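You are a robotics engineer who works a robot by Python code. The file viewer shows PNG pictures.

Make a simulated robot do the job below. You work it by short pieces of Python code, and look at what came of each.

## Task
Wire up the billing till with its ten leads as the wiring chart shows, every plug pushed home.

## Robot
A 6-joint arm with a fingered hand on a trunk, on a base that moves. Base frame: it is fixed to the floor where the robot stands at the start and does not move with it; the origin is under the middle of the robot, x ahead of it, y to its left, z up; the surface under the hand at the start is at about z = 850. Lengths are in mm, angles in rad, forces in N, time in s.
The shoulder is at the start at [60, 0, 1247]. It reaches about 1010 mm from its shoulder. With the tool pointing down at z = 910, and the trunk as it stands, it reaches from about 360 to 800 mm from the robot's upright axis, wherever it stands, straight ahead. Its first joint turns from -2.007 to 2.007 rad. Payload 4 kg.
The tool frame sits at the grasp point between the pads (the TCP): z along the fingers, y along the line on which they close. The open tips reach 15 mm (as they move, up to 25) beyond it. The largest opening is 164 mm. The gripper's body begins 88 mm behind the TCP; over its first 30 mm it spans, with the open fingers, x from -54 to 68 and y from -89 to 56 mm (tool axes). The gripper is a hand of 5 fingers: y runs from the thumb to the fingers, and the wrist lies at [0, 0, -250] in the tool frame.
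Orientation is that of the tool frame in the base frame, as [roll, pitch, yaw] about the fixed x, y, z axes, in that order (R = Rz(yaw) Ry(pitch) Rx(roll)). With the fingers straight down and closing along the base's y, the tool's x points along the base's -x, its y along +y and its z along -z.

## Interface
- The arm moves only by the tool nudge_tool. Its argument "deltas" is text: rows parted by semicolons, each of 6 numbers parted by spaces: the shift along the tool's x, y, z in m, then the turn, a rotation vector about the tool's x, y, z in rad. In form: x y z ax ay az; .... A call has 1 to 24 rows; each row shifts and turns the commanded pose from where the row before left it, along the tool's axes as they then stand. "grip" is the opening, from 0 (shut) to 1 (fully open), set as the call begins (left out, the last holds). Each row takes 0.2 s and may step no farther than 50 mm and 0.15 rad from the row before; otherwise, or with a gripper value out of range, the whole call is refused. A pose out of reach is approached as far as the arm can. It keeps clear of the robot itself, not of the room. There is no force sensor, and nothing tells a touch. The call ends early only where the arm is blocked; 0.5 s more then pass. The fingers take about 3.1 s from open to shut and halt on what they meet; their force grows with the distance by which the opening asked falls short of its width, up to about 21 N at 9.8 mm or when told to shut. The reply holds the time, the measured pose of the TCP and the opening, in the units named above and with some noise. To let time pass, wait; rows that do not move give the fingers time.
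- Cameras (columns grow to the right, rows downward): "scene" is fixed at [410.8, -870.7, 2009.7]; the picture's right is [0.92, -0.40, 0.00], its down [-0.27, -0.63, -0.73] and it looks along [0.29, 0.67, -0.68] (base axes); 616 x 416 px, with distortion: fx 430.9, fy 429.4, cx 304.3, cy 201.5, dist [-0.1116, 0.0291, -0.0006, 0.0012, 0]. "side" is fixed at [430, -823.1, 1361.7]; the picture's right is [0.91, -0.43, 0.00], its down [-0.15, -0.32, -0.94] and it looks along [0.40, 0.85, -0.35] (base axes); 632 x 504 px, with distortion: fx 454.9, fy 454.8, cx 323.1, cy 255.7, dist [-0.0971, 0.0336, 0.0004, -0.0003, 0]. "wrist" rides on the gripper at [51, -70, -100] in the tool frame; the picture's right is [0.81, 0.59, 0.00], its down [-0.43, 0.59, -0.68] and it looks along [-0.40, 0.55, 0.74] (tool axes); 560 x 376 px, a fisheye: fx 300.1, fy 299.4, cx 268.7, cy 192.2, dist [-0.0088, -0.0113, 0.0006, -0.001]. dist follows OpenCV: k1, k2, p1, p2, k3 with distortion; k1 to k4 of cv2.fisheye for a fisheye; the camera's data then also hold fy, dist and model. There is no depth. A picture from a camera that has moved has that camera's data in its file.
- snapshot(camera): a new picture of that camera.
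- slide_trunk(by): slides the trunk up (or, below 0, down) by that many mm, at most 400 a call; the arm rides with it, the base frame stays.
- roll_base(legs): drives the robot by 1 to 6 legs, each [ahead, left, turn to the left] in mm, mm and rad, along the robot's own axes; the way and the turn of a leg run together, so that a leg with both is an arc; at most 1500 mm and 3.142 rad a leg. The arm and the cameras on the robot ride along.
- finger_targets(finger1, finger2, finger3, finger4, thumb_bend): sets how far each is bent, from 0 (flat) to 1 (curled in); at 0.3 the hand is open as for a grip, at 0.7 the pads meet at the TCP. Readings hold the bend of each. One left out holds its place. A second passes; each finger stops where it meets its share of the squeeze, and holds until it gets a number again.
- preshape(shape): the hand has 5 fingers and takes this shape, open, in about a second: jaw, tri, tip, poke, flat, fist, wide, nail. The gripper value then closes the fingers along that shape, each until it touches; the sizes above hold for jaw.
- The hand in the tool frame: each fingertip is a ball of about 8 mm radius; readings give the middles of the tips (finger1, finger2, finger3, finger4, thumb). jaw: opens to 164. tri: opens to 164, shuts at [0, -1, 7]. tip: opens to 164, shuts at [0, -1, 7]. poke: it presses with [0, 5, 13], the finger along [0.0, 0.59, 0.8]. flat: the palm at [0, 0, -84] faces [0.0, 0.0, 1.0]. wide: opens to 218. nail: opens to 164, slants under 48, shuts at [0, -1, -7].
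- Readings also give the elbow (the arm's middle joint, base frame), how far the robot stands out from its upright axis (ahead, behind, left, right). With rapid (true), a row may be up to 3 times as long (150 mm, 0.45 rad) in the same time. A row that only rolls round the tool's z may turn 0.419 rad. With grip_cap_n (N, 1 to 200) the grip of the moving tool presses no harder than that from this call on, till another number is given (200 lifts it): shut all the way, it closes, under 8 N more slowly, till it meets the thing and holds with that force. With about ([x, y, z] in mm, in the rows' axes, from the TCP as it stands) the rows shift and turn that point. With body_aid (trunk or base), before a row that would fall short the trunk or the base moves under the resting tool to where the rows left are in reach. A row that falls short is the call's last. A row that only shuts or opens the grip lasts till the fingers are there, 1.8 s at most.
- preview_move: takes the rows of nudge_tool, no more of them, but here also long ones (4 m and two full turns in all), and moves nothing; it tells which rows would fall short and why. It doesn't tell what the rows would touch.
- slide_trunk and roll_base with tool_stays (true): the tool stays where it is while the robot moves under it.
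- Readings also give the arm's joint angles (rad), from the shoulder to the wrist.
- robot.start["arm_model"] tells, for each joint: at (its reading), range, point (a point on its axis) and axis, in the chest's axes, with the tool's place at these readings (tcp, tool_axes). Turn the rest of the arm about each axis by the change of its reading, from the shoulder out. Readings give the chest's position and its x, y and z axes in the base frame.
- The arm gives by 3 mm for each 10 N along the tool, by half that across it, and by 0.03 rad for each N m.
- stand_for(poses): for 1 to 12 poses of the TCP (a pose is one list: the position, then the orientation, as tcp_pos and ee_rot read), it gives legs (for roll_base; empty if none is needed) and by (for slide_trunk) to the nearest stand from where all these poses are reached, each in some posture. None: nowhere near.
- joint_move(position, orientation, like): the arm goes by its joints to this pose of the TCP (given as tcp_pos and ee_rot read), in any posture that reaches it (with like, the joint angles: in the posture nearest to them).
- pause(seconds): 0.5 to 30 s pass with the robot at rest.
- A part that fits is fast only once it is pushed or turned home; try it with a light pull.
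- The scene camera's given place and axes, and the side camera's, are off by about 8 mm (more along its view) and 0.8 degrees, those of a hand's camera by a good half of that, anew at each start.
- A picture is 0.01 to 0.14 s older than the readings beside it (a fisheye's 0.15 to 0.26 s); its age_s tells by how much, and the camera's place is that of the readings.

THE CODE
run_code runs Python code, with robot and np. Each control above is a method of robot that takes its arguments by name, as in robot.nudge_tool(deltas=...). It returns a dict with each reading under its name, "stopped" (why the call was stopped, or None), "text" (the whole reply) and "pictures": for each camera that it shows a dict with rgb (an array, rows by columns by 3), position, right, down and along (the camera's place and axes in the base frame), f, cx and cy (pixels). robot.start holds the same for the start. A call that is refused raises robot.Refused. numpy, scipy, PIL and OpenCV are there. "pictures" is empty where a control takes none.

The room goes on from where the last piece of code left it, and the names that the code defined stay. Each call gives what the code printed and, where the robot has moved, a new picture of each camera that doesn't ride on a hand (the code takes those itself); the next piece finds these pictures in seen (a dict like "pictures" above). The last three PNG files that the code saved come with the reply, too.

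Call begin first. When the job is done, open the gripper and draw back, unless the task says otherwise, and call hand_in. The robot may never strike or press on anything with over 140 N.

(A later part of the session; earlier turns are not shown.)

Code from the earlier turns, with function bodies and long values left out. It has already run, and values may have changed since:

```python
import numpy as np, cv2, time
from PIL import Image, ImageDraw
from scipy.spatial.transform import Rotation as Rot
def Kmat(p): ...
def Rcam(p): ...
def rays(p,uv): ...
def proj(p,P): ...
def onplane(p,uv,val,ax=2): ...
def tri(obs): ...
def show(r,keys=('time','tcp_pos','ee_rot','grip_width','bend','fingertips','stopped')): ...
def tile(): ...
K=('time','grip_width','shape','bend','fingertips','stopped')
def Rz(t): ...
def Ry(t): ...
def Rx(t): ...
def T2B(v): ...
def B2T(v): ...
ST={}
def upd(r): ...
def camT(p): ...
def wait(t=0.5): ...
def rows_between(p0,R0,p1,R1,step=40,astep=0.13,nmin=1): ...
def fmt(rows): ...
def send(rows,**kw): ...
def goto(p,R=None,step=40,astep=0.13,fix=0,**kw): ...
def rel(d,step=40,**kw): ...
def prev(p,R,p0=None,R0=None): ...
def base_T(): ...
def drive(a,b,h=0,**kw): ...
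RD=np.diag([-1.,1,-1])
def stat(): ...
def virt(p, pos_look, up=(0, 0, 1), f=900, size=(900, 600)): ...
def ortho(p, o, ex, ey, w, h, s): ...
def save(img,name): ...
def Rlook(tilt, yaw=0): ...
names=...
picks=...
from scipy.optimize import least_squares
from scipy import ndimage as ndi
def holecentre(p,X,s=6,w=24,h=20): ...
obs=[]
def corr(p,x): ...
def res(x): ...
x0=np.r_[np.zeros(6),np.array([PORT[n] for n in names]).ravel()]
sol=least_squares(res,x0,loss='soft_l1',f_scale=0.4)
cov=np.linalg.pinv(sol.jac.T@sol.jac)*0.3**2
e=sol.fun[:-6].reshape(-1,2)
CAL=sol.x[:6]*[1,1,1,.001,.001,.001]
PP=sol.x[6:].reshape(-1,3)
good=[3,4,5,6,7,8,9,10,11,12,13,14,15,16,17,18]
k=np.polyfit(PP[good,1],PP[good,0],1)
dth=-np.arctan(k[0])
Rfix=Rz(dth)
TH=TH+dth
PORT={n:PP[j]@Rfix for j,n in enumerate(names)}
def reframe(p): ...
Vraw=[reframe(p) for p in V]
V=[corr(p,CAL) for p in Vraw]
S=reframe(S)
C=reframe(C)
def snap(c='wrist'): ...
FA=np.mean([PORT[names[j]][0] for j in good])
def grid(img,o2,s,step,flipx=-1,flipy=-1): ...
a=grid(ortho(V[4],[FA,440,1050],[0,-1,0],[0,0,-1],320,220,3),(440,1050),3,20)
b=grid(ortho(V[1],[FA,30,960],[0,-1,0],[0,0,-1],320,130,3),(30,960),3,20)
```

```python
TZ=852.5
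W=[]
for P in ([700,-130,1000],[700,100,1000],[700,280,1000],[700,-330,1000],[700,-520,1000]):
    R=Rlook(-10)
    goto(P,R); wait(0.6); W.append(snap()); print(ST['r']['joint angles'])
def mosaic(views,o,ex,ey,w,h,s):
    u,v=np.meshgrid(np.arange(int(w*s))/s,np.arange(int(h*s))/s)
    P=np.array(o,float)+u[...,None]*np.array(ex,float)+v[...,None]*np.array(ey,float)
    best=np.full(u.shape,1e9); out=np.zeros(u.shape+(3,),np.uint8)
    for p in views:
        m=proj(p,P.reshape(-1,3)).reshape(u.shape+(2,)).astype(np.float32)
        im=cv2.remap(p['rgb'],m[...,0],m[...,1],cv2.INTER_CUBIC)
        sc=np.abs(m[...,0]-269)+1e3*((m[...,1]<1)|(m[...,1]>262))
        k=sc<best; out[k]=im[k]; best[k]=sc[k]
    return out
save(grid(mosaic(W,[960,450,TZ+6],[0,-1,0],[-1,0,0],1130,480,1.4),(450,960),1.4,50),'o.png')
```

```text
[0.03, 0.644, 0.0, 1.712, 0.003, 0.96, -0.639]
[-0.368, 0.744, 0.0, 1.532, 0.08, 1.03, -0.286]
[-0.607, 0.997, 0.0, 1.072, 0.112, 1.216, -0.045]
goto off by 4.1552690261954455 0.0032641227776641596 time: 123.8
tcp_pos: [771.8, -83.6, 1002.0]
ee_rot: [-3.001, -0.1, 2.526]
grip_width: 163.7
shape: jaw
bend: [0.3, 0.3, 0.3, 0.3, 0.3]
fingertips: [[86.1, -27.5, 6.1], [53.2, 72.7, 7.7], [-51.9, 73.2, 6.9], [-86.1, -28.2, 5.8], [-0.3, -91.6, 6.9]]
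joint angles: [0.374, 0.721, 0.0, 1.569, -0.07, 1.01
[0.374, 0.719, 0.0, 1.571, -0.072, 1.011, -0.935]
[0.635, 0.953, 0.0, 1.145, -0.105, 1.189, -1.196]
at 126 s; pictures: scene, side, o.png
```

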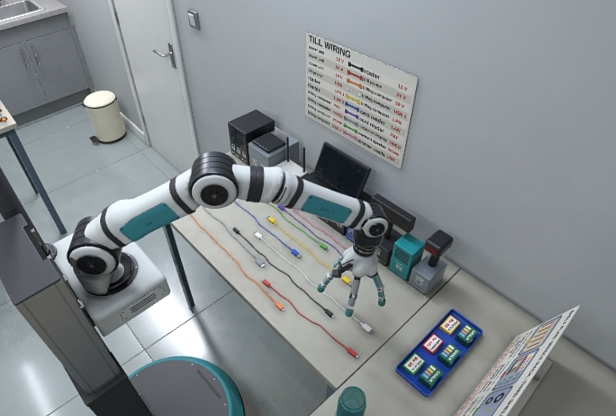

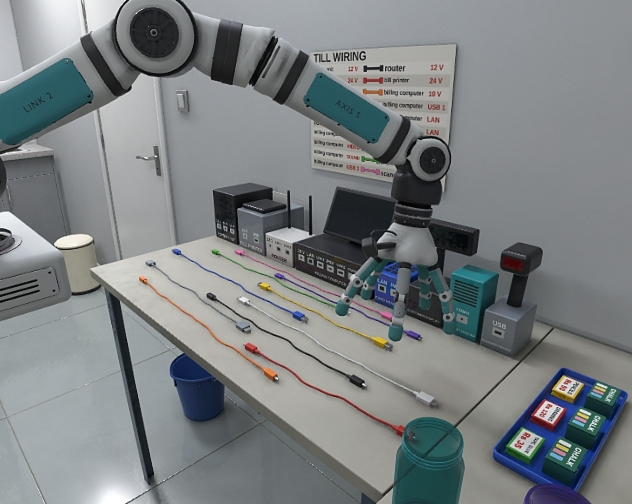

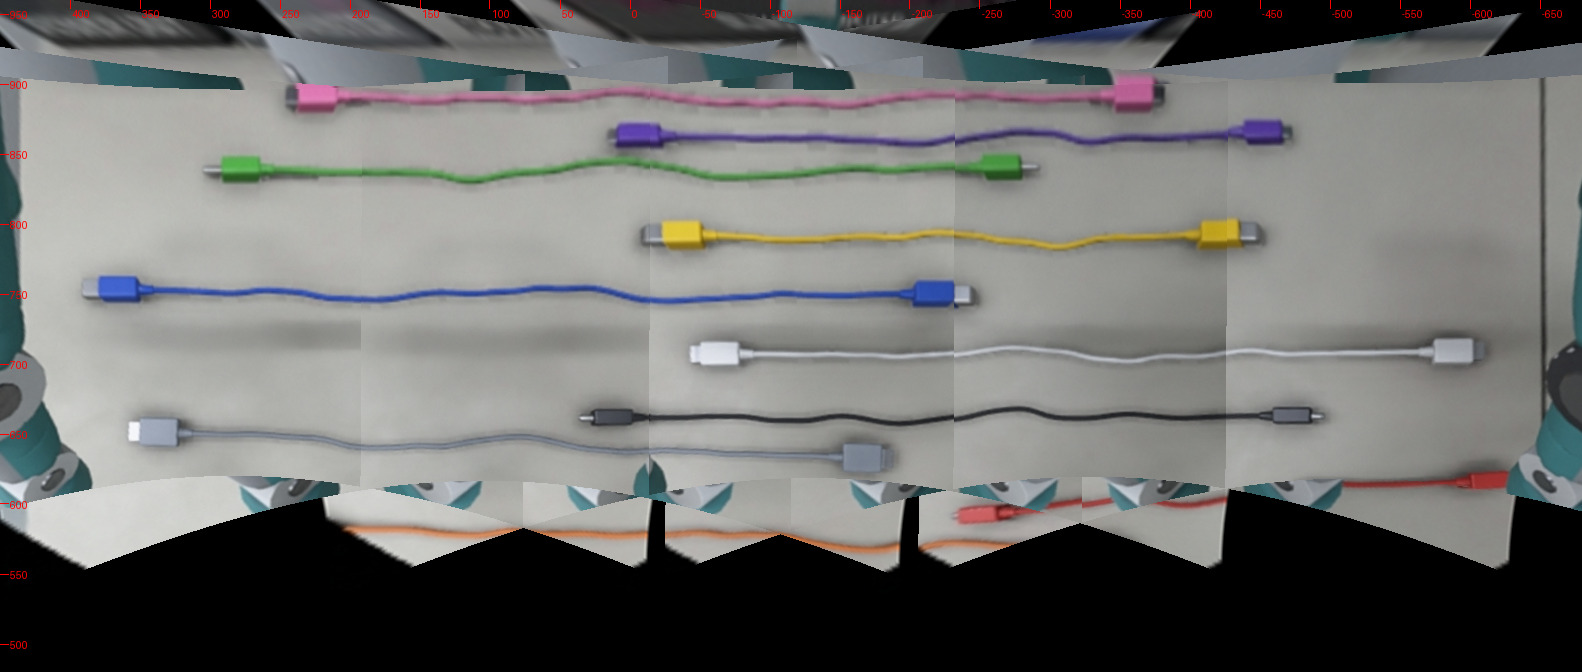

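```python
print(S['position'],S['along'])
goto([640,-480,1180],Rlook(0)); 
R=Rz(np.radians(46))@RD
print(prev([470,-570,1230],R))
goto([470,-570,1230],R); stat()
def ft(**k):
    return upd(robot.finger_targets(**k))
def settle(maxn=10):
    last=None
    for i in range(maxn):
        r=wait(0.5); t=np.array(r['fingertips'])
        if last is not None and np.abs(t-last).max()<1.3: break
        last=t
    return r
def profile():
    p=snap('side'); R=ST['R']; o=ST['p']+R@np.array([0,110,-140])
    return ortho(p,o,-R[:,1],R[:,2],250,170,2.5)
ims=[]
wait(); ims.append(profile())
upd(robot.preshape(shape='poke')); settle(); ims.append(profile()); show(ST['r'],K)
for v in (0.65,0.8,0.9,1.0):
    ft(thumb_bend=v); settle(); ims.append(profile()); show(ST['r'],K)
save(np.vstack([np.hstack(ims[i:i+2]) for i in (0,2,4)]),'o.png')
```

```text
[ 134.44 -918.87 1361.7 ] [ 0.66  0.67 -0.35]
would fall short: row 4 (row 4: joint 6 at its end (1 is at the shoulder); short by 35.0 mm and 0.297 rad; another posture of the arm reaches the last pose; with body_aid the robot looks for a place from which the rows are in reach)
fingertips at the last pose, as now bent (base frame): [[622.0, -472.0, 1225.0], [543.0, -400.0, 1223.0], [587.0, -303.0, 1223.0], [693.0, -315.0, 1224.0], [715.0, -420.0, 1224.0]]
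goto off by 34.885065311931506 0.29743789138785276 time: 131.0
tcp_pos: [655.2, -358.2, 1223.2]
ee_rot: [3.141, -0.005, -2.3]
grip_width: 163.7
shape: jaw
bend: [0.3, 0.3, 0.3, 0.3, 0.3]
fingertips: [[86.1, -27.5, 6.1], [53.2, 72.7, 7.7], [-51.9, 73.2, 6.9], [-86.1, -28.2, 5.8], [-0.3, -91.6, 6.9]]
joint angles: [0.955, 0.279, 0.0, 1.641, -0.007, 1.
t 131.0 p [ 500.38 -554.27 1223.2 ] z [-0. -0. -1.] y [-0.48  0.87  0.  ] q [0.955, 0.279, 0.0, 1.641, -0.007, 1.222, -3.007] base [ 126.95 -127.19    0.02] chest 1246.7
{'time': 134.1, 'grip_width': 0.1, 'shape': 'poke', 'bend': [0.76, 0.75, 0.75, 0.75, 0.84], 'fingertips': [[25.9, -8.7, -31.9], [16.5, 22.1, -31.6], [-16.0, 22.4, -30.4], [-25.7, -8.9, -31.3], [-0.4, 0.1, 5.9]], 'stopped': None}
{'time': 136.9, 'grip_width': 30.0, 'shape': 'fingers', 'bend': [0.76, 0.75, 0.75, 0.75, 0.66], 'fingertips': [[25.9, -8.7, -31.9], [16.5, 22.1, -31.6], [-16.0, 22.4, -30.4], [-25.7, -8.9, -31.3], [-0.5, -14.9, 3.5]], 'stopped': None}
{'time': 138.7, 'grip_width': 25.3, 'shape': 'fingers', 'bend': [0.76, 0.75, 0.75, 0.75, 0.81], 'fingertips': [[25.9, -8.7, -31.9], [16.5, 22.1, -31.6], [-16.0, 22.4, -30.4], [-25.7, -8.9, -31.3], [0.5, 8.5, -5.6]], 'stopped': None}
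{'time': 140.6, 'grip_width': 25.0, 'shape': 'fingers', 'bend': [0.76, 0.75, 0.75, 0.75, 0.89], 'fingertips': [[25.9, -8.7, -31.9], [16.5, 22.1, -31.6], [-16.0, 22.4, -30.4], [-25.7, -8.9, -31.3], [0.6, 20.6, -22.0]], 'stopped': None}
{'time': 142.5, 'grip_width': 29.8, 'shape': 'fingers', 'bend': [0.76, 0.75, 0.75, 0.75, 1.0], 'fingertips': [[25.9, -8.7, -31.9], [16.5, 22.1, -31.6], [-16.0, 22.4, -30.4], [-25.7, -8.9, -31.3], [0.4, 27.7, -40.8]], 'stopped': None}
at 143 s; pictures: scene, side, o.png
```

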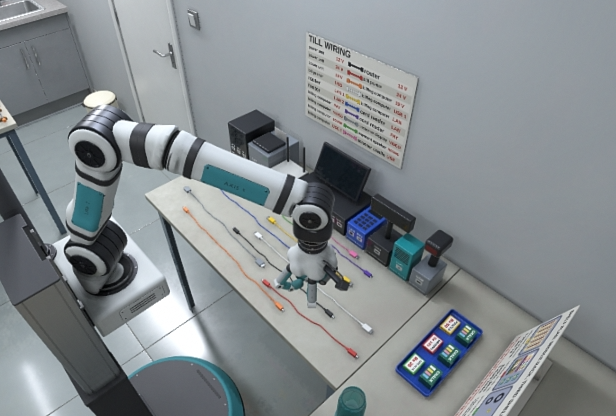

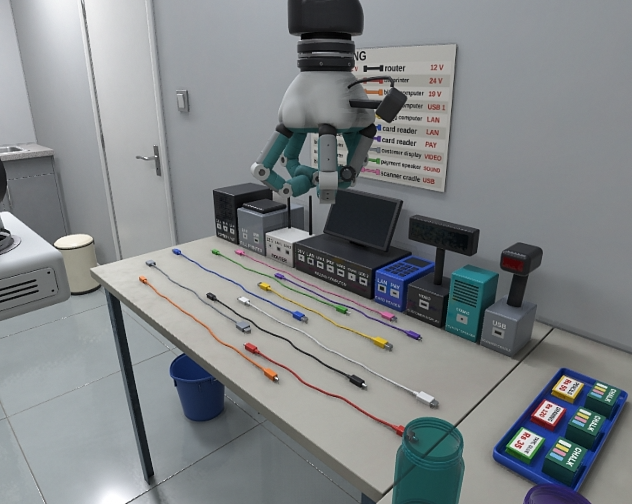

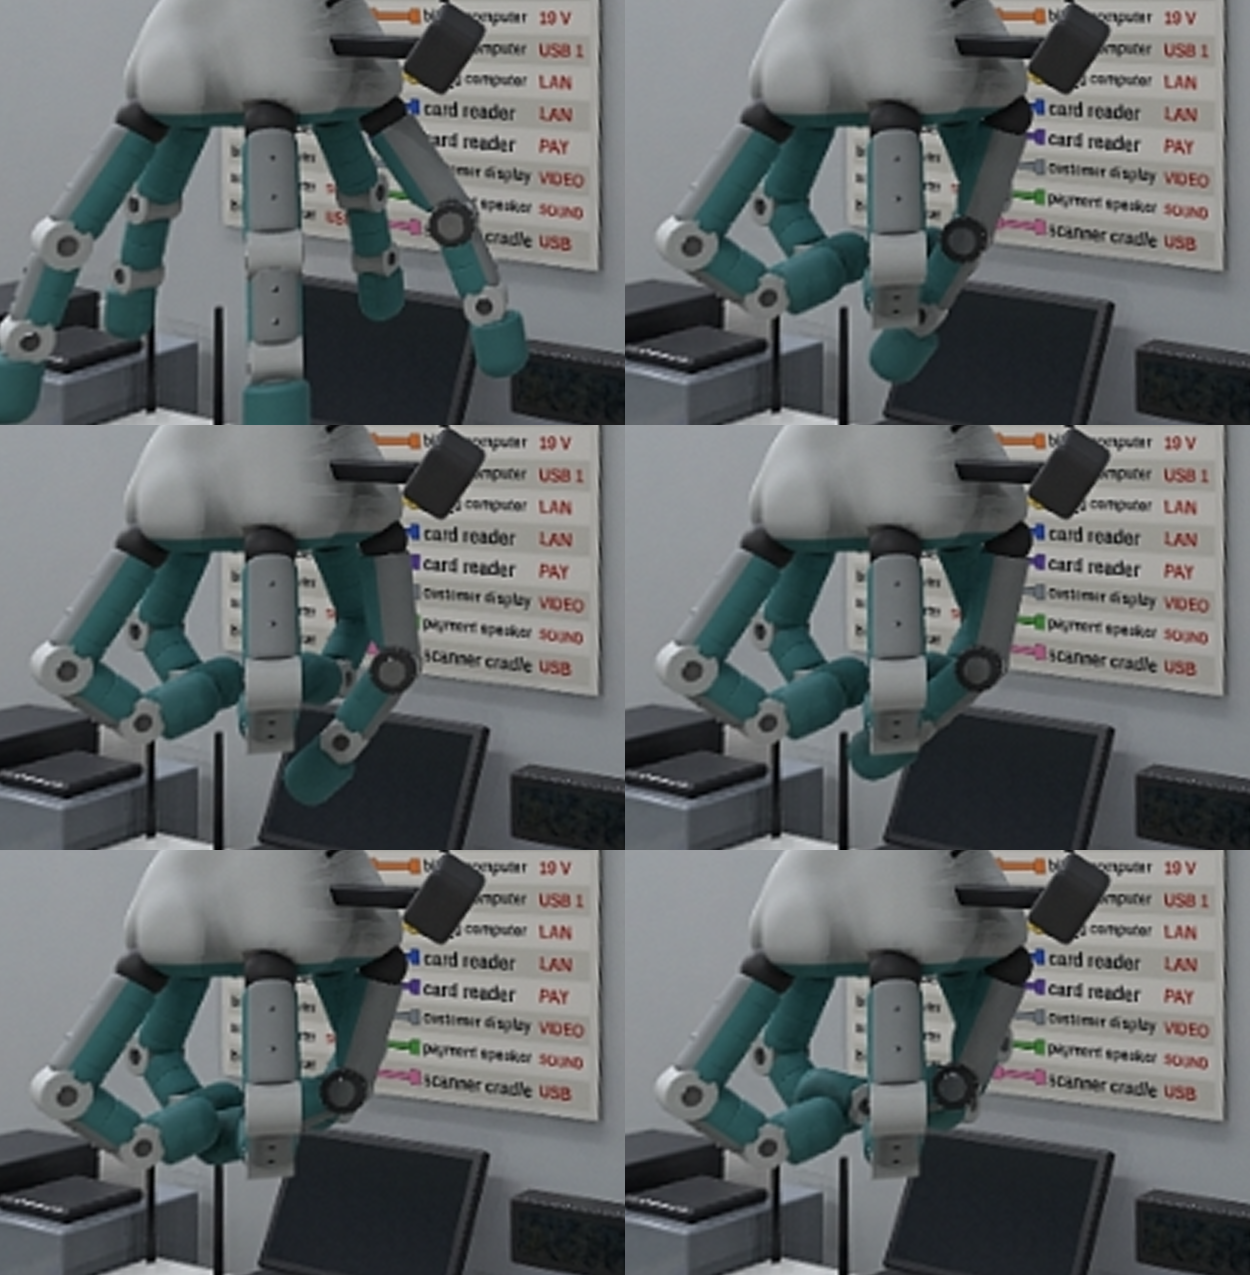

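```python
ft(thumb_bend=0.5); settle(); show(ST['r'],K)
ft(finger2=0.5); settle(); show(ST['r'],K)
ft(finger1=1.0); settle(); show(ST['r'],K)
ft(finger2=0.6,thumb_bend=0.6); settle(); show(ST['r'],K)
a=profile(); b=snap()['rgb']
save(np.hstack([a,cv2.resize(b,(633,425))]),'o.png')
E1=np.array([np.cos(np.radians(18)),-np.sin(np.radians(18)),0]); E2=np.array([np.sin(np.radians(18)),np.cos(np.radians(18)),0]); E3=np.array([0,0,1.])
def Rg(az,alpha=35,roll=0):
    al=np.radians(alpha); M=np.array([[np.cos(al),0,np.sin(al)],[0,-1,0],[np.sin(al),0,-np.cos(al)]]).T
    return Rz(np.radians(az))@Rx(np.radians(roll))@M@np.array([E1,E2,E3])
print(np.linalg.det(Rg(0)))
goto([650,-300,1150],Rlook(0)); stat()
```

```text
{'time': 146.8, 'grip_width': 43.6, 'shape': 'fingers', 'bend': [0.76, 0.75, 0.75, 0.75, 0.5], 'fingertips': [[25.9, -8.7, -31.9], [16.5, 22.1, -31.6], [-16.0, 22.4, -30.4], [-25.7, -8.9, -31.3], [0.5, -46.4, 4.9]], 'stopped': None}
{'time': 151.6, 'grip_width': 43.6, 'shape': 'fingers', 'bend': [0.76, 0.5, 0.75, 0.75, 0.5], 'fingertips': [[25.9, -8.7, -31.9], [28.6, 39.7, 6.8], [-16.0, 22.4, -30.4], [-25.7, -8.9, -31.3], [0.5, -46.4, 4.9]], 'stopped': None}
{'time': 155.9, 'grip_width': 61.3, 'shape': 'fingers', 'bend': [1.0, 0.5, 0.75, 0.75, 0.5], 'fingertips': [[-20.5, 5.8, -47.5], [28.6, 39.7, 6.8], [-16.0, 22.4, -30.4], [-25.7, -8.9, -31.3], [0.5, -46.4, 4.9]], 'stopped': None}
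{'time': 157.9, 'grip_width': 48.7, 'shape': 'fingers', 'bend': [1.0, 0.6, 0.75, 0.75, 0.6], 'fingertips': [[-20.5, 5.8, -47.5], [17.1, 23.2, 7.3], [-16.0, 22.4, -30.4], [-25.7, -8.9, -31.3], [0.1, -26.0, 5.8]], 'stopped': None}
1.0
goto off by 4.461545692565954 0.010781821495925416 time: 160.8
tcp_pos: [710.5, -66.5, 1146.8]
ee_rot: [-3.131, 0.001, 2.537]
grip_width: 48.7
shape: fingers
bend: [1.0, 0.6, 0.75, 0.75, 0.6]
fingertips: [[-20.5, 5.8, -47.5], [17.1, 23.2, 7.3], [-16.0, 22.4, -30.4], [-25.7, -8.9, -31.3], [0.1, -26.0, 5.8]]
joint angles: [0.368, 0.262, 0.0, 1.866, -0
t 160.8 p [ 648.8  -297.13 1146.8 ] z [-0.01 -0.01 -1.  ] y [ 0.81  0.59 -0.01] q [0.368, 0.262, 0.0, 1.866, -0.01, 1.018, -0.97] base [ 126.95 -127.19    0.02] chest 1246.7
at 161 s; pictures: scene, side, o.png
```

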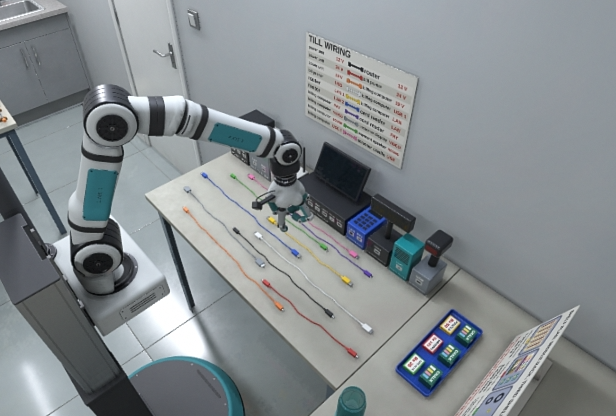

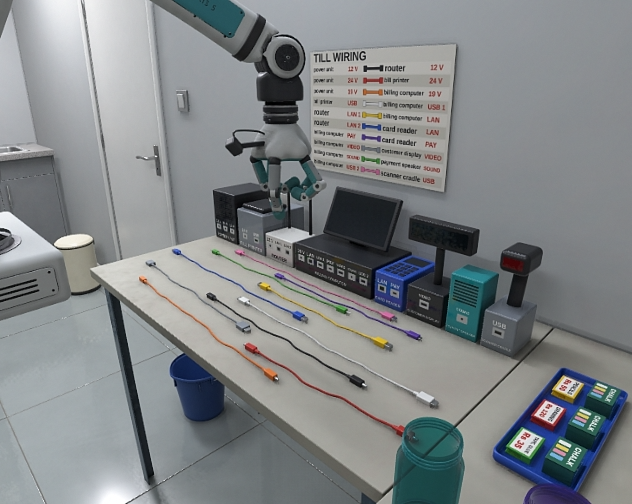

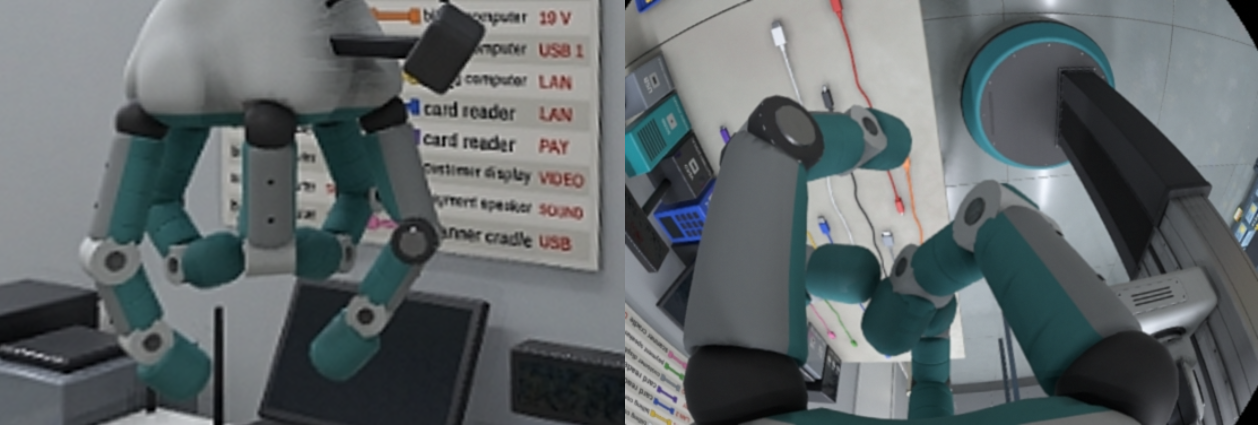

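```python
upd(robot.slide_trunk(by=-190,tool_stays=True)); stat()
PIN=5*E1+7*E3
def check(p,R):
    t=prev(p,R); ok=t.startswith('every row')
    if not ok: print(t)
    return ok
def gp(P,R=None,**kw):   # put the pinch centre at P
    R=ST['R'] if R is None else R
    return goto(np.array(P,float)-R@PIN,R,**kw)
def pin(): return ST['p']+ST['R']@PIN
R=Rg(90,27); P=np.array([793,-37,1000])
if check(P-R@PIN,R):
    gp(P,R); stat()
    gp([793,-37,900],R,fix=2); stat(); wait(0.6); p=snap()
    save(cv2.resize(p['rgb'],None,fx=2,fy=2,interpolation=cv2.INTER_CUBIC),'w.png')
```

```text
t 163.7 p [ 649.02 -297.73 1146.6 ] z [-0. -0. -1.] y [ 0.81  0.59 -0.01] q [0.37, 0.141, 0.0, 1.62, -0.003, 1.382, -0.983] base [ 126.95 -127.19    0.02] chest 1091.6
t 166.5 p [ 792.94  -45.28 1003.6 ] z [-0.    0.45 -0.89] y [ 0.95 -0.27 -0.14] q [0.073, 0.574, 0.0, 1.442, 0.506, 1.201, 0.058] base [ 126.86 -127.16    0.02] chest 1092.7
t 168.8 p [793.82 -45.48 903.9 ] z [ 0.01  0.45 -0.89] y [ 0.95 -0.28 -0.14] q [0.073, 0.698, 0.0, 1.51, 0.56, 1.028, -0.049] base [ 126.86 -127.16    0.02] chest 1092.7
at 169 s; pictures: scene, side, w.png
```

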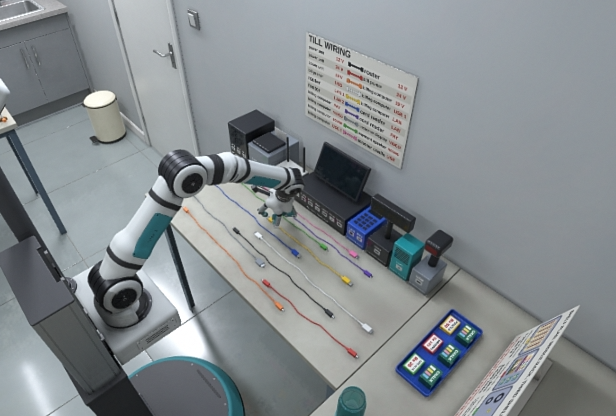

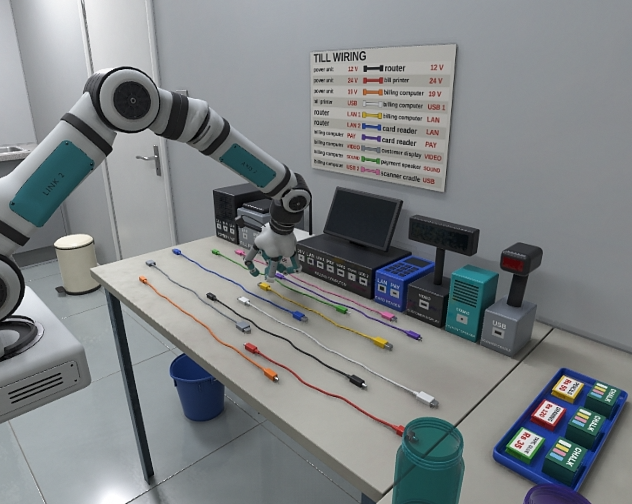

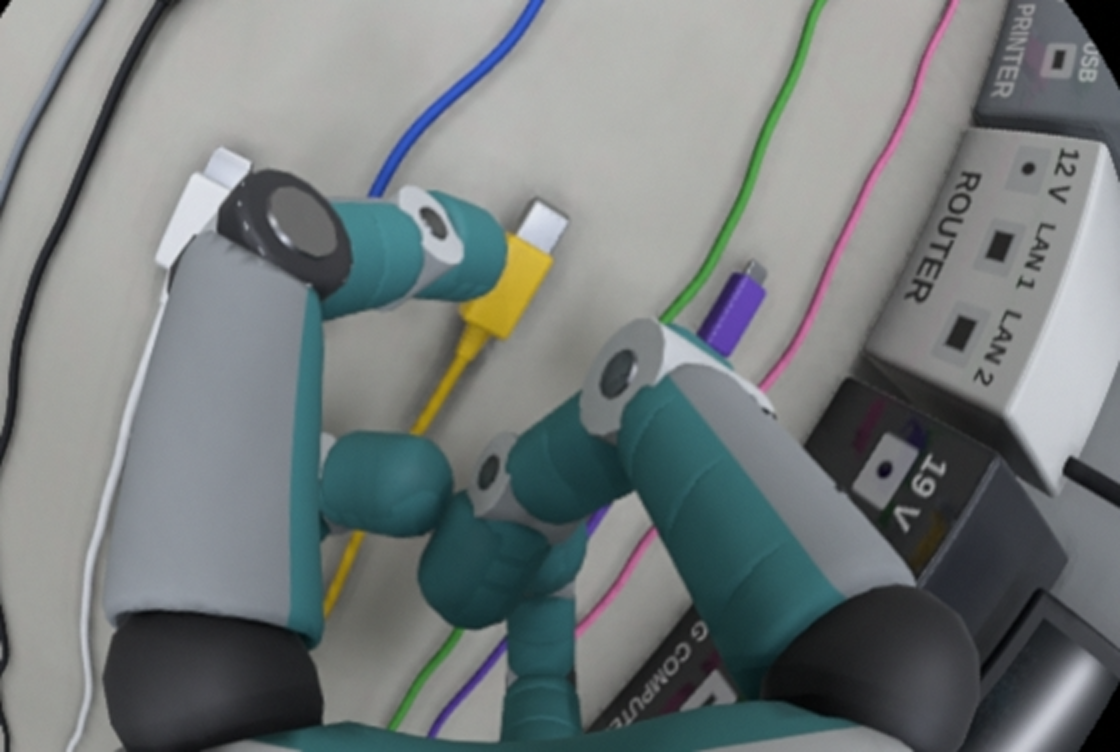

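```python
lib3=r'''
from scipy.optimize import least_squares
from scipy import ndimage as ndi
AZ=np.radians([-18,54,126,198,-90])
def finger_chain(i,tip):
    e=np.array([np.cos(AZ[i]),np.sin(AZ[i]),0]); r=tip@e; z=tip[2]; B=np.array([43.,-88])
    # distal link direction from a table over the tip's place
    if z>-2: ang=np.interp(r,[-5,15,90,118],[50,38,-12,-44])
    elif r>60: ang=-44
    elif r>10 and z<-25: ang=124
    elif r>0: ang=85
    else: ang=np.interp(z,[-48,-40,-22,-5],[140,130,100,65])
    a=np.radians(ang); D=np.array([r,z])+20*np.array([np.sin(a),-np.cos(a)])
    d=min(np.linalg.norm(D-B),86.4); u=(D-B)/np.linalg.norm(D-B); x=(50.5**2-36**2+d*d)/(2*d); h=np.sqrt(max(50.5**2-x*x,0))
    P=B+u*x+np.array([u[1],-u[0]])*h
    return [e*q[0]+np.array([0,0,q[1]]) for q in (B,P,D)]+[np.array(tip,float)]
def hand_spheres(tips):
    out=[]
    for i in range(5):
        c=finger_chain(i,np.array(tips[i],float)); rad=[11,11,9,10]
        for k in range(3):
            for t in np.linspace(0,1,9): out.append(np.r_[c[k]*(1-t)+c[k+1]*t,rad[k]*(1-t)+rad[k+1]*t,i])
    return np.array(out)
def occluded(p,X,margin=1.0):
    if 'tips' not in p: return np.zeros(len(X),bool)
    if 'sph' not in p: p['sph']=hand_spheres(p['tips'])
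    Cn=p['sph'][:,:3]@p['Rt'].T+p['tcp']-p['position']; d=X-p['position']; L=np.linalg.norm(d,axis=1); d=d/L[:,None]
    t=np.minimum(d@Cn.T,L[:,None]); dist=np.linalg.norm(t[...,None]*d[:,None]-Cn[None],axis=2)
    return (dist<p['sph'][:,3]+margin).any(1)
def boxedges(x0,x1,w,h,cam,n=10):
    lo=np.array([x0,-w/2,-h/2]); hi=np.array([x1,w/2,h/2]); out=[]
    for ax in range(3):
        o=[k for k in range(3) if k!=ax]
        for s0 in (0,1):
            for s1 in (0,1):
                c=np.zeros(3); c[o[0]]=(lo,hi)[s0][o[0]]; c[o[1]]=(lo,hi)[s1][o[1]]
                v0=(cam[o[0]]-c[o[0]])*(2*s0-1)>0; v1=(cam[o[1]]-c[o[1]])*(2*s1-1)>0
                if v0 or v1: out.append((ax,s0,s1,bool(v0 and v1)))
    return out
def rayhits(X,cam,x0,x1,w,h,eps=0.15):
    lo=np.array([x0,-w/2,-h/2])+eps; hi=np.array([x1,w/2,h/2])-eps; d=cam-X; d=np.where(np.abs(d)<1e-9,1e-9,d)
    t0=(lo-X)/d; t1=(hi-X)/d
    return np.minimum(t0,t1).max(1).clip(0)<np.maximum(t0,t1).min(1).clip(None,1)
def plugsamples(D,cam,nosemax=1.0):
    # samples: (part, unit coords, tangent, crease); D=(L,W,H,l,w,h,round)
    L,W,H,l,w,h,rnd=D; Sx=[]
    parts=[(0,-L,0,W,H)]+([] if rnd else [(1,0,l,w,h)])
    for part,x0,x1,ww,hh in parts:
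        for ax,s0,s1,cr in boxedges(x0,x1,ww,hh,cam):
            ln=(x1-x0,ww,hh)[ax]; n=max(2,int(ln/1.3)); o=[k for k in range(3) if k!=ax]
            for t in (np.linspace(1.2/ln,1-1.2/ln,n) if ln>3.5 else [0.5]):
                u=np.zeros(3); u[ax]=t; u[o[0]]=s0; u[o[1]]=s1
                if part==1 and u[0]==0: continue
                Sx.append(np.r_[part,u,np.eye(3)[ax],cr])
    if rnd:
        a0=np.arctan2(cam[2],cam[1])
        for s in (-1,1):
            a=a0+s*np.pi/2
            for t in np.linspace(.15,.8,7): Sx.append(np.r_[1,t,.5+.5*np.cos(a),.5+.5*np.sin(a),1,0,0,0])
        for da in (-.5,0,.5):
            a=a0+da+(np.pi if cam[0]>l else 0); Sx.append(np.r_[1,1,.5+.4*np.cos(a),.5+.4*np.sin(a),0,-np.sin(a),np.cos(a),0])
    Sx=np.array(Sx); X=plugpts(Sx,D)
    hid=np.where(Sx[:,0]==1,rayhits(X,cam,-L,0,W,H,-0.5)|(X[:,0]>l*nosemax+1e-6),rayhits(X,cam,0,l,w,h,-0.6))|rayhits(X,cam,-L-10,-L,6,6,0)
    return Sx[~hid]
def plugpts(Sx,D):
    L,W,H,l,w,h,rnd=D; u=Sx[:,1:4]
    return np.where(Sx[:,:1]==0,(u-[1,.5,.5])*[L,W,H],(u-[0,.5,.5])*[l,w,h])
def findedges(p,uv,nrm,rng):
    if 'lab' not in p:
        p['lab']=cv2.GaussianBlur(cv2.cvtColor(p['rgb'].astype(np.float32)/255,cv2.COLOR_RGB2Lab),(0,0),0.5)
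    ts=np.arange(-rng-.5,rng+.51,.25); Q=uv[:,None]+ts[None,:,None]*nrm[:,None]
    tg=np.stack([-nrm[:,1],nrm[:,0]],1)[:,None]
    v=sum(np.stack([ndi.map_coordinates(p['lab'][...,c],[(Q+k*tg)[...,1],(Q+k*tg)[...,0]],order=1,mode='nearest') for c in range(3)],2) for k in (-.8,0,.8))/3
    g=np.linalg.norm(v[:,4:]-v[:,:-4],axis=2); t2=ts[2:-2]
    gs=g*np.exp(-.5*(t2/(rng*.9))**2); k=gs.argmax(1); off=np.zeros(len(uv)); pk=np.zeros(len(uv))
    for i in range(len(uv)):
        j=k[i]
        while 0<j<len(t2)-1 and max(g[i,j-1],g[i,j+1])>g[i,j]: j+=1 if g[i,j+1]>g[i,j-1] else -1
        if j==0 or j==len(t2)-1: continue
        sl=slice(max(0,j-3),j+4); ww=np.clip(g[i,sl]-.6*g[i,j],0,None); off[i]=(ww*t2[sl]).sum()/(ww.sum()+1e-9); pk[i]=g[i,j]
    return off,pk
def edgefit(items,model,x0,prior,rngs=(4,3,2,1.5,1.5),nosemax=1.0,crease=0.5):
    # items: views; model(x,i)->(pos,R,D,uvshift); prior(x)->residuals
    x=np.array(x0,float)
    for rng in rngs:
        data=[]
        for i,p in enumerate(items):
            o,R,D,sh=model(x,i); cam=(p['position']-o)@R; Sx=plugsamples(D,cam,nosemax); X=plugpts(Sx,D)@R.T+o
            k=~occluded(p,X); Sx=Sx[k]; X=X[k]
            if len(X)==0: data.append(None); continue
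            uv=proj(p,X)+sh; t=proj(p,X+Sx[:,4:7]@R.T*.5)+sh-uv; t/=np.linalg.norm(t,axis=1)[:,None]+1e-9; n=np.stack([-t[:,1],t[:,0]],1)
            off,pk=findedges(p,uv,n,rng); w=np.clip(pk/8,0,1)*(pk>2)*np.where(Sx[:,7]>0,crease,1)*(uv[:,0]>3)*(uv[:,1]>3)*(uv[:,0]<556)*(uv[:,1]<372)
            data.append((Sx,uv+off[:,None]*n,n,w))
        def res(x):
            out=[]
            for i,p in enumerate(items):
                if data[i] is None: continue
                Sx,tg,n,w=data[i]; o,R,D,sh=model(x,i)
                out.append(((proj(p,plugpts(Sx,D)@R.T+o)+sh-tg)*n).sum(1)*w)
            return np.concatenate(out+[prior(x)])
        def loss(z):
            m=len(prior(x)); r=np.stack([np.log1p(z),1/(1+z),-1/(1+z)**2]); 
            if m: r[0,-m:]=z[-m:]; r[1,-m:]=1; r[2,-m:]=0
            return r
        so=least_squares(res,x,loss=loss,f_scale=max(.5,rng/3),x_scale='jac',max_nfev=25); x=so.x
    return x,so,data
def drawplug(p,o,R,D,sh=(0,0),z=6,half=(45,45),extra=None,both=False):
    cam=(p['position']-o)@R; Sx=plugsamples(D,cam); X=plugpts(Sx,D)@R.T+o; X=X[~occluded(p,X)]
    c=np.round(proj(p,o+R[:,0]*(D[3]-D[0])/2)[0]).astype(int); x0,y0=c[0]-half[0],c[1]-half[1]
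    M=np.array([[z,0,-(x0-.5)*z-.5],[0,z,-(y0-.5)*z-.5]],float)
    im=cv2.warpAffine(p['rgb'],M,(2*half[0]*z,2*half[1]*z),flags=cv2.INTER_CUBIC); raw=im.copy()
    if len(X):
        for q in (proj(p,X)+sh)*z+M[:,2]: cv2.circle(im,tuple(np.round(q*4).astype(int)),4,(255,0,0),-1,cv2.LINE_AA,2)
    if extra is not None:
        for q in proj(p,extra)*z+M[:,2]: cv2.circle(im,tuple(np.round(q*4).astype(int)),4,(0,255,0),-1,cv2.LINE_AA,2)
    return np.hstack([raw,im]) if both else im
def tiles(ims,n):
    ims=list(ims)
    while len(ims)%n: ims.append(np.zeros_like(ims[0]))
    return np.vstack([np.hstack(ims[i:i+n]) for i in range(0,len(ims),n)])
'''
open('lib3.py','w').write(lib3); exec(lib3)
H1=[p]
# lead: left body-front (a,b), right body-front (a,b), dims
LEAD={'pink':[(891,238),(892,-372),[27,16,10,9,12,4.5,0]],'purple':[(864,9),(865,-466),[28,12,10,7,8.4,2.6,0]],'green':[(839,291),(840,-278),[27,11,10,14,3.5,3.5,1]],
'yellow':[(793,-23),(793,-433),[27,16,12,13,11.7,8,0]],'blue':[(754,379),(751,-230),[27,16,12,13,11.7,8,0]],'white':[(708,-50),(710,-601),[27,16,10,9,12,4.5,0]],
'black':[(662,26),(664,-486),[27,11,10,9,5.5,5.5,1]],'gray':[(652,350),(633,-180),[27,19,10,8,14,4.5,0]]}
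def dimfit(col,views,zz=3,mx=8):
    (aL,bL),(aR,bR),D0=LEAD[col]; items=[]; side=[]
    for s_,P in enumerate([(aL,bL-10,TZ+5),(aR,bR+10,TZ+5)]):
        cand=[]
        for p in views:
            uv=proj(p,P)[0]; dist=np.linalg.norm(np.array(P)-p['position']); Q=np.array(P)+np.array([[0,0,0],[0,18,0],[0,-18,0]])
            if 20<uv[0]<540 and 15<uv[1]<360 and dist<300 and occluded(p,Q,2).sum()<=1: cand.append((dist,p))
        cand.sort(key=lambda t:t[0])
        for d_,p in cand[:mx]: items.append(p); side.append(s_)
    def model(x,i):
        s_=side[i]; D=list(x[6:12])+[D0[6]]
        if D0[6]: D[5]=D[4]
        return np.array([x[3*s_],x[3*s_+1],TZ+D[2]/2]),Rz(x[3*s_+2]),D,x[12+2*i:14+2*i]
    x0=np.r_[aL,bL,np.pi/2,aR,bR,-np.pi/2,D0[:6],np.zeros(2*len(items))]
    x,so,data=edgefit(items,model,x0,lambda x:np.r_[(x[6:12]-D0[:6])*.3,x[12:]*1.0,(x[:6]-x0[:6])*.02])
    print(col,len(items),x[:12])
    return x,[drawplug(p,*model(x,i),z=zz,half=(40,40)) for i,p in enumerate(items)]
x,ims=dimfit('yellow',V+W+H1,4)
save(tiles(ims,4),'o.png')
```

```text
yellow 11 [ 793.28  -24.38    1.57  795.57 -433.98   -1.56   26.93   14.3    10.37   11.56   12.43    6.97]
at 169 s; pictures: o.png
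```

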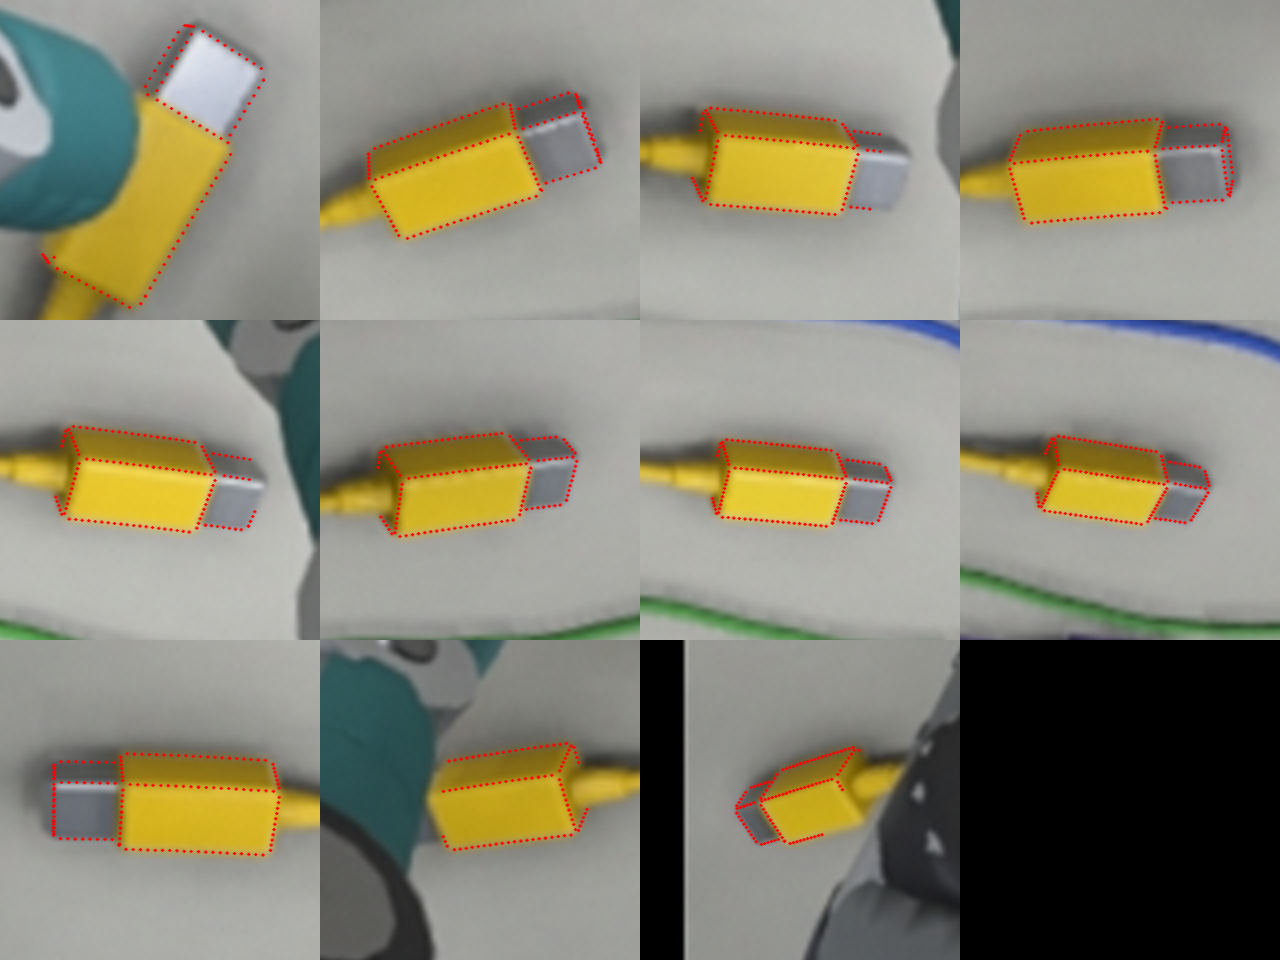

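```python
allims=[]; FIT={}
for col in LEAD:
    x,ims=dimfit(col,V+W+H1,2); FIT[col]=x
    ims=ims[:3]+ims[-4:]
    while len(ims)<7: ims.append(np.zeros_like(ims[0]))
    allims+=ims
save(tiles(allims,7),'o.png')
```

```text
pink 4 [ 895.18  238.4     1.59  898.02 -372.76   -1.57   27.19   17.13    7.51    8.8    11.5     4.23]
purple 7 [ 866.44    6.03    1.56  870.34 -463.53   -1.55   26.77   12.24    6.43    6.74    8.22    0.65]
green 4 [ 841.01  294.18    1.6   844.52 -277.29   -1.58   26.94   11.29    9.39   14.49    0.13    3.5 ]
yellow 11 [ 793.28  -24.38    1.57  795.57 -433.98   -1.56   26.93   14.3    10.37   11.56   12.43    6.97]
blue 6 [ 754.47  379.31    1.56  750.67 -230.32   -1.57   26.24   13.86   10.92   10.47    9.82    1.24]
white 3 [ 710.56  -47.77    1.59  711.27 -602.69   -1.57   27.54   16.65    0.84    7.57   12.04    1.7 ]
black 2 [ 661.85   26.23    1.59  663.22 -486.1    -1.58   25.98   11.56    9.48    8.88    2.27    5.5 ]
gray 2 [ 652.13  350.67    1.54  632.92 -178.43   -1.6    25.88   18.48    6.29    7.86   13.44    4.57]
at 169 s; pictures: o.png
```

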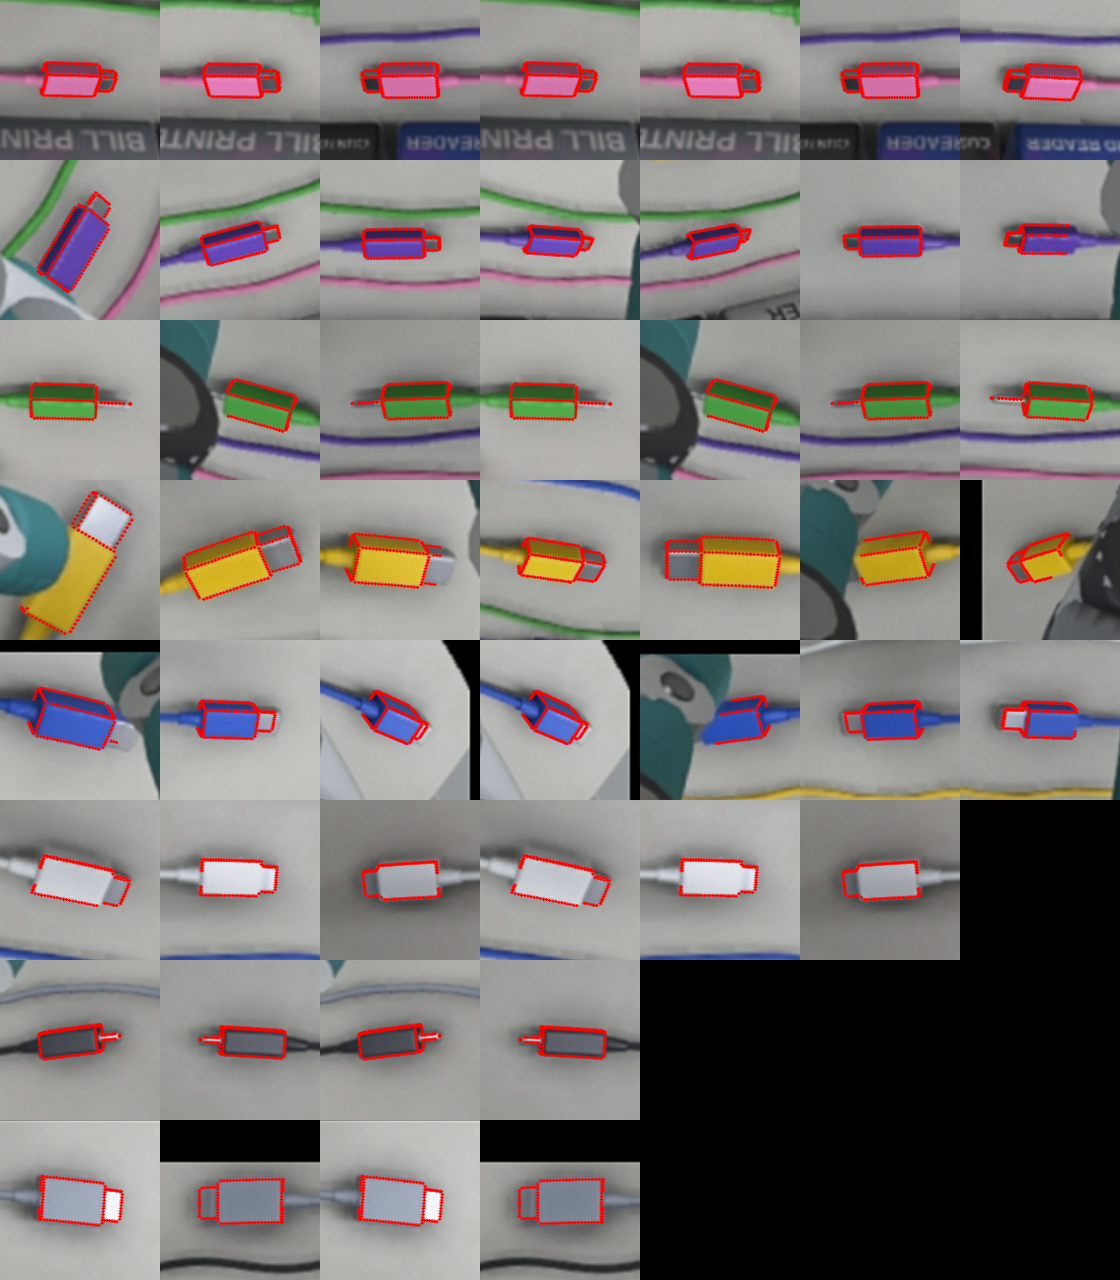

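```python
DIM={'pink':[27,16.5,8,9,12,4.5,0],'white':[27,16.5,8,9,12,4.5,0],'purple':[27,12,7,7,8.4,2.6,0],'green':[27,11,10,14,3.5,3.5,1],'yellow':[27,14.3,11,12,11.7,8,0],'blue':[27,14.3,11,12,11.7,8,0],
'black':[27,11,10,9,5.5,5.5,1],'red':[27,11,10,9,5.5,5.5,1],'orange':[27,11,10,9,5.5,5.5,1],'gray':[27,19,8,8,14,4.5,0]}
def tablefit(p,D,a,b,yaw,rngs=(5,4,3,2,1.5,1.5)):
    model=lambda x,i:(np.array([x[0],x[1],TZ+D[2]/2]),Rz(x[2]),D,np.zeros(2))
    x0=np.array([a,b,yaw]); x,so,data=edgefit([p],model,x0,lambda x:(x-x0)*[.05,.05,.5],rngs=rngs)
    return x,drawplug(p,*model(x,0),z=5)
def tipsE():
    t=np.array(ST['r']['fingertips']); return (t@np.array([E1,E2,E3]).T)[[4,1]].ravel()
x,im=tablefit(p,DIM['yellow'],793.3,-24.4,1.57); print(x)
ft(finger2=0.62,thumb_bend=0.62); settle(); print(tipsE())
R=Rg(np.degrees(x[2]),25); f=Rz(x[2])[:,0]; P=np.array([x[0],x[1],0])-16*f
gp(P+[0,0,868],R,fix=2); print(pin())
for i in range(9):
    rel([0,0,-1]); wait(); print(pin(),tipsE(),ST['r']['ee_rot'])
p=snap(); x,im2=tablefit(p,DIM['yellow'],*x); print(x)
save(np.hstack([im,im2]),'o.png')
```

```text
[792.2  -24.89   1.57]
[  6.63 -21.71   5.1    7.36  23.63   6.9 ]
[794.01 -41.68 867.74]
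[794.11 -41.71 867.74] [  6.63 -21.71   5.1    7.36  23.63   6.9 ] [-3.002, -0.411, 1.567]
[794.18 -40.89 867.14] [  6.63 -21.71   5.1    7.36  23.63   6.9 ] [-3.002, -0.411, 1.567]
[794.89 -42.2  865.94] [  6.63 -21.71   5.1    7.36  23.63   6.9 ] [-3.002, -0.411, 1.567]
[792.95 -40.78 865.24] [  6.63 -21.71   5.1    7.36  23.63   6.9 ] [-3.002, -0.411, 1.567]
[793.79 -42.02 863.44] [  6.63 -21.71   5.1    7.36  23.63   6.9 ] [-3.002, -0.411, 1.567]
[791.84 -40.92 863.24] [  6.63 -21.71   5.1    7.36  23.63   6.9 ] [-3.002, -0.411, 1.567]
[794.36 -41.59 862.64] [  6.63 -21.71   5.1    7.36  23.63   6.9 ] [-3.002, -0.411, 1.567]
[793.   -41.54 861.44] [  6.63 -21.71   5.1    7.36  23.63   6.9 ] [-3.002, -0.411, 1.567]
[793.05 -40.18 859.84] [  6.63 -21.71   5.1    7.36  23.63   6.9 ] [-3.002, -0.411, 1.567]
[793.35 -24.03   1.57]
at 182 s; pictures: scene, side, o.png
```

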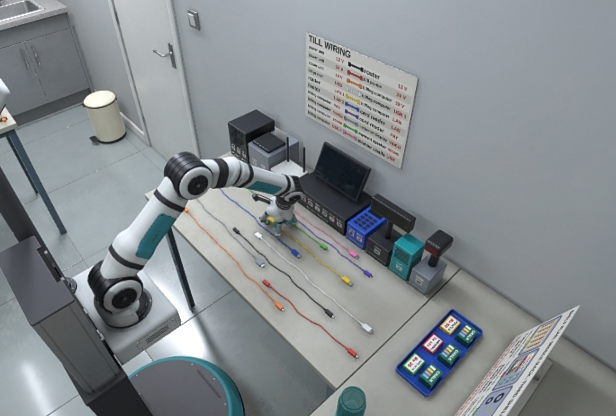

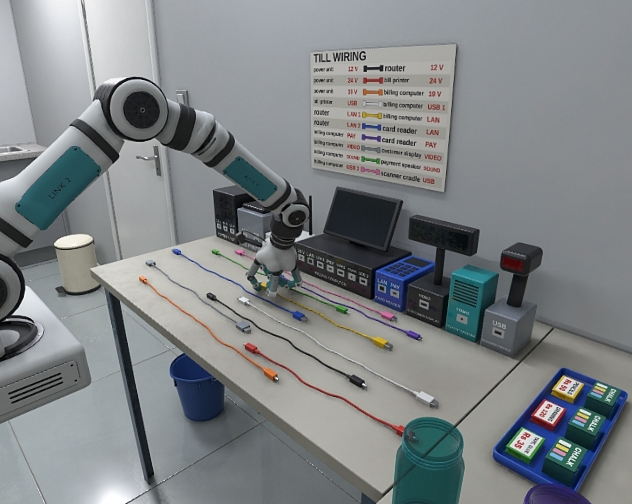

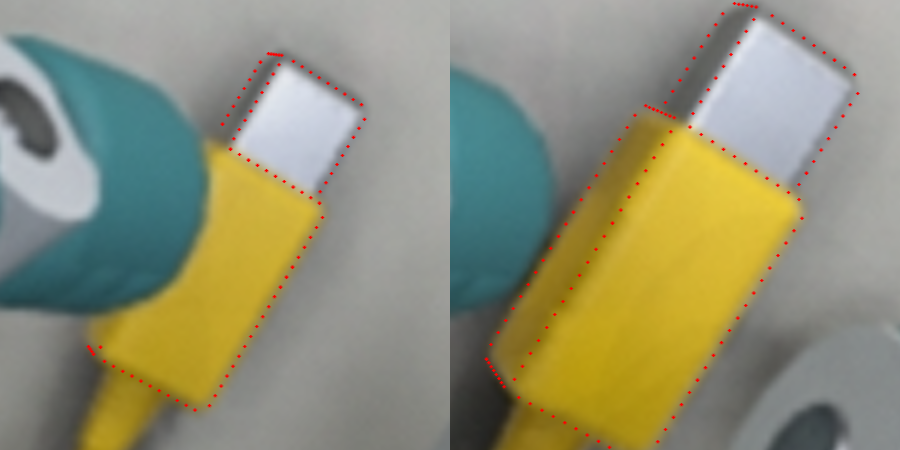

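```python
def trackshift(p0,p1,box):
    x0,y0,x1,y1=box
    a=cv2.cvtColor(p0['rgb'],cv2.COLOR_RGB2GRAY).astype(np.float32); b=cv2.cvtColor(p1['rgb'],cv2.COLOR_RGB2GRAY).astype(np.float32)
    M=np.array([[1,0,x0],[0,1,y0]],np.float32)
    try: cc,M=cv2.findTransformECC(a[y0:y1,x0:x1],b,M,cv2.MOTION_TRANSLATION,(3,60,1e-5),None,3)
    except cv2.error: return np.array([np.nan,np.nan])
    return M[:,2]-[x0,y0]
p0=snap()
save(cv2.resize(p0['rgb'],None,fx=2,fy=2,interpolation=cv2.INTER_CUBIC),'w.png')
c=proj(p0,[793.3,-20,863])[0].astype(int); print(c)
for i in range(8):
    rel([0,0,-0.5]); wait(); p=snap(); print(pin(),tipsE(),ST['r']['joint angles'],'plug',trackshift(p0,p,(c[0]-25,c[1]-25,c[0]+25,c[1]+25)),'thumb',trackshift(p0,p,(195,90,255,160)))
    if abs(tipsE()[2]-5.1)>0.01: break
```

```text
[302 118]
[793.05 -40.18 859.94] [  6.63 -21.71   5.1    7.36  23.63   6.9 ] [0.066, 0.754, 0.0, 1.513, 0.538, 0.965, -0.065] plug [-0.03 -0.01] thumb [ 0. -0.]
[793.27 -40.78 859.44] [  6.63 -21.71   5.1    7.36  23.63   6.9 ] [0.065, 0.759, 0.0, 1.51, 0.538, 0.963, -0.063] plug [-1.69  0.28] thumb [-0.13 -0.12]
[793.66 -40.91 858.95] [  6.63 -21.71   5.1    7.57  22.65   7.3 ] [0.066, 0.759, 0.0, 1.508, 0.539, 0.963, -0.065] plug [-1.68 -0.49] thumb [-0.15 -0.16]
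[792.36 -41.18 857.4 ] [  6.63 -21.71   5.1    8.03  24.48   6.6 ] [0.068, 0.763, 0.0, 1.506, 0.545, 0.969, -0.07] plug [ 0.19 -1.1 ] thumb [-0.06 -0.06]
[793.41 -41.54 856.4 ] [  6.63 -21.71   5.1    5.84  23.45   5.  ] [0.068, 0.764, 0.0, 1.506, 0.545, 0.969, -0.07] plug [-0.34 -0.72] thumb [-0.09 -0.1 ]
[793.67 -41.96 856.9 ] [  6.14 -20.51   3.6    7.94  21.19   5.  ] [0.068, 0.764, 0.0, 1.504, 0.545, 0.969, -0.07] plug [ 0.9 -1.2] thumb [-0.    0.03]
at 188 s; pictures: scene, side, w.png
```

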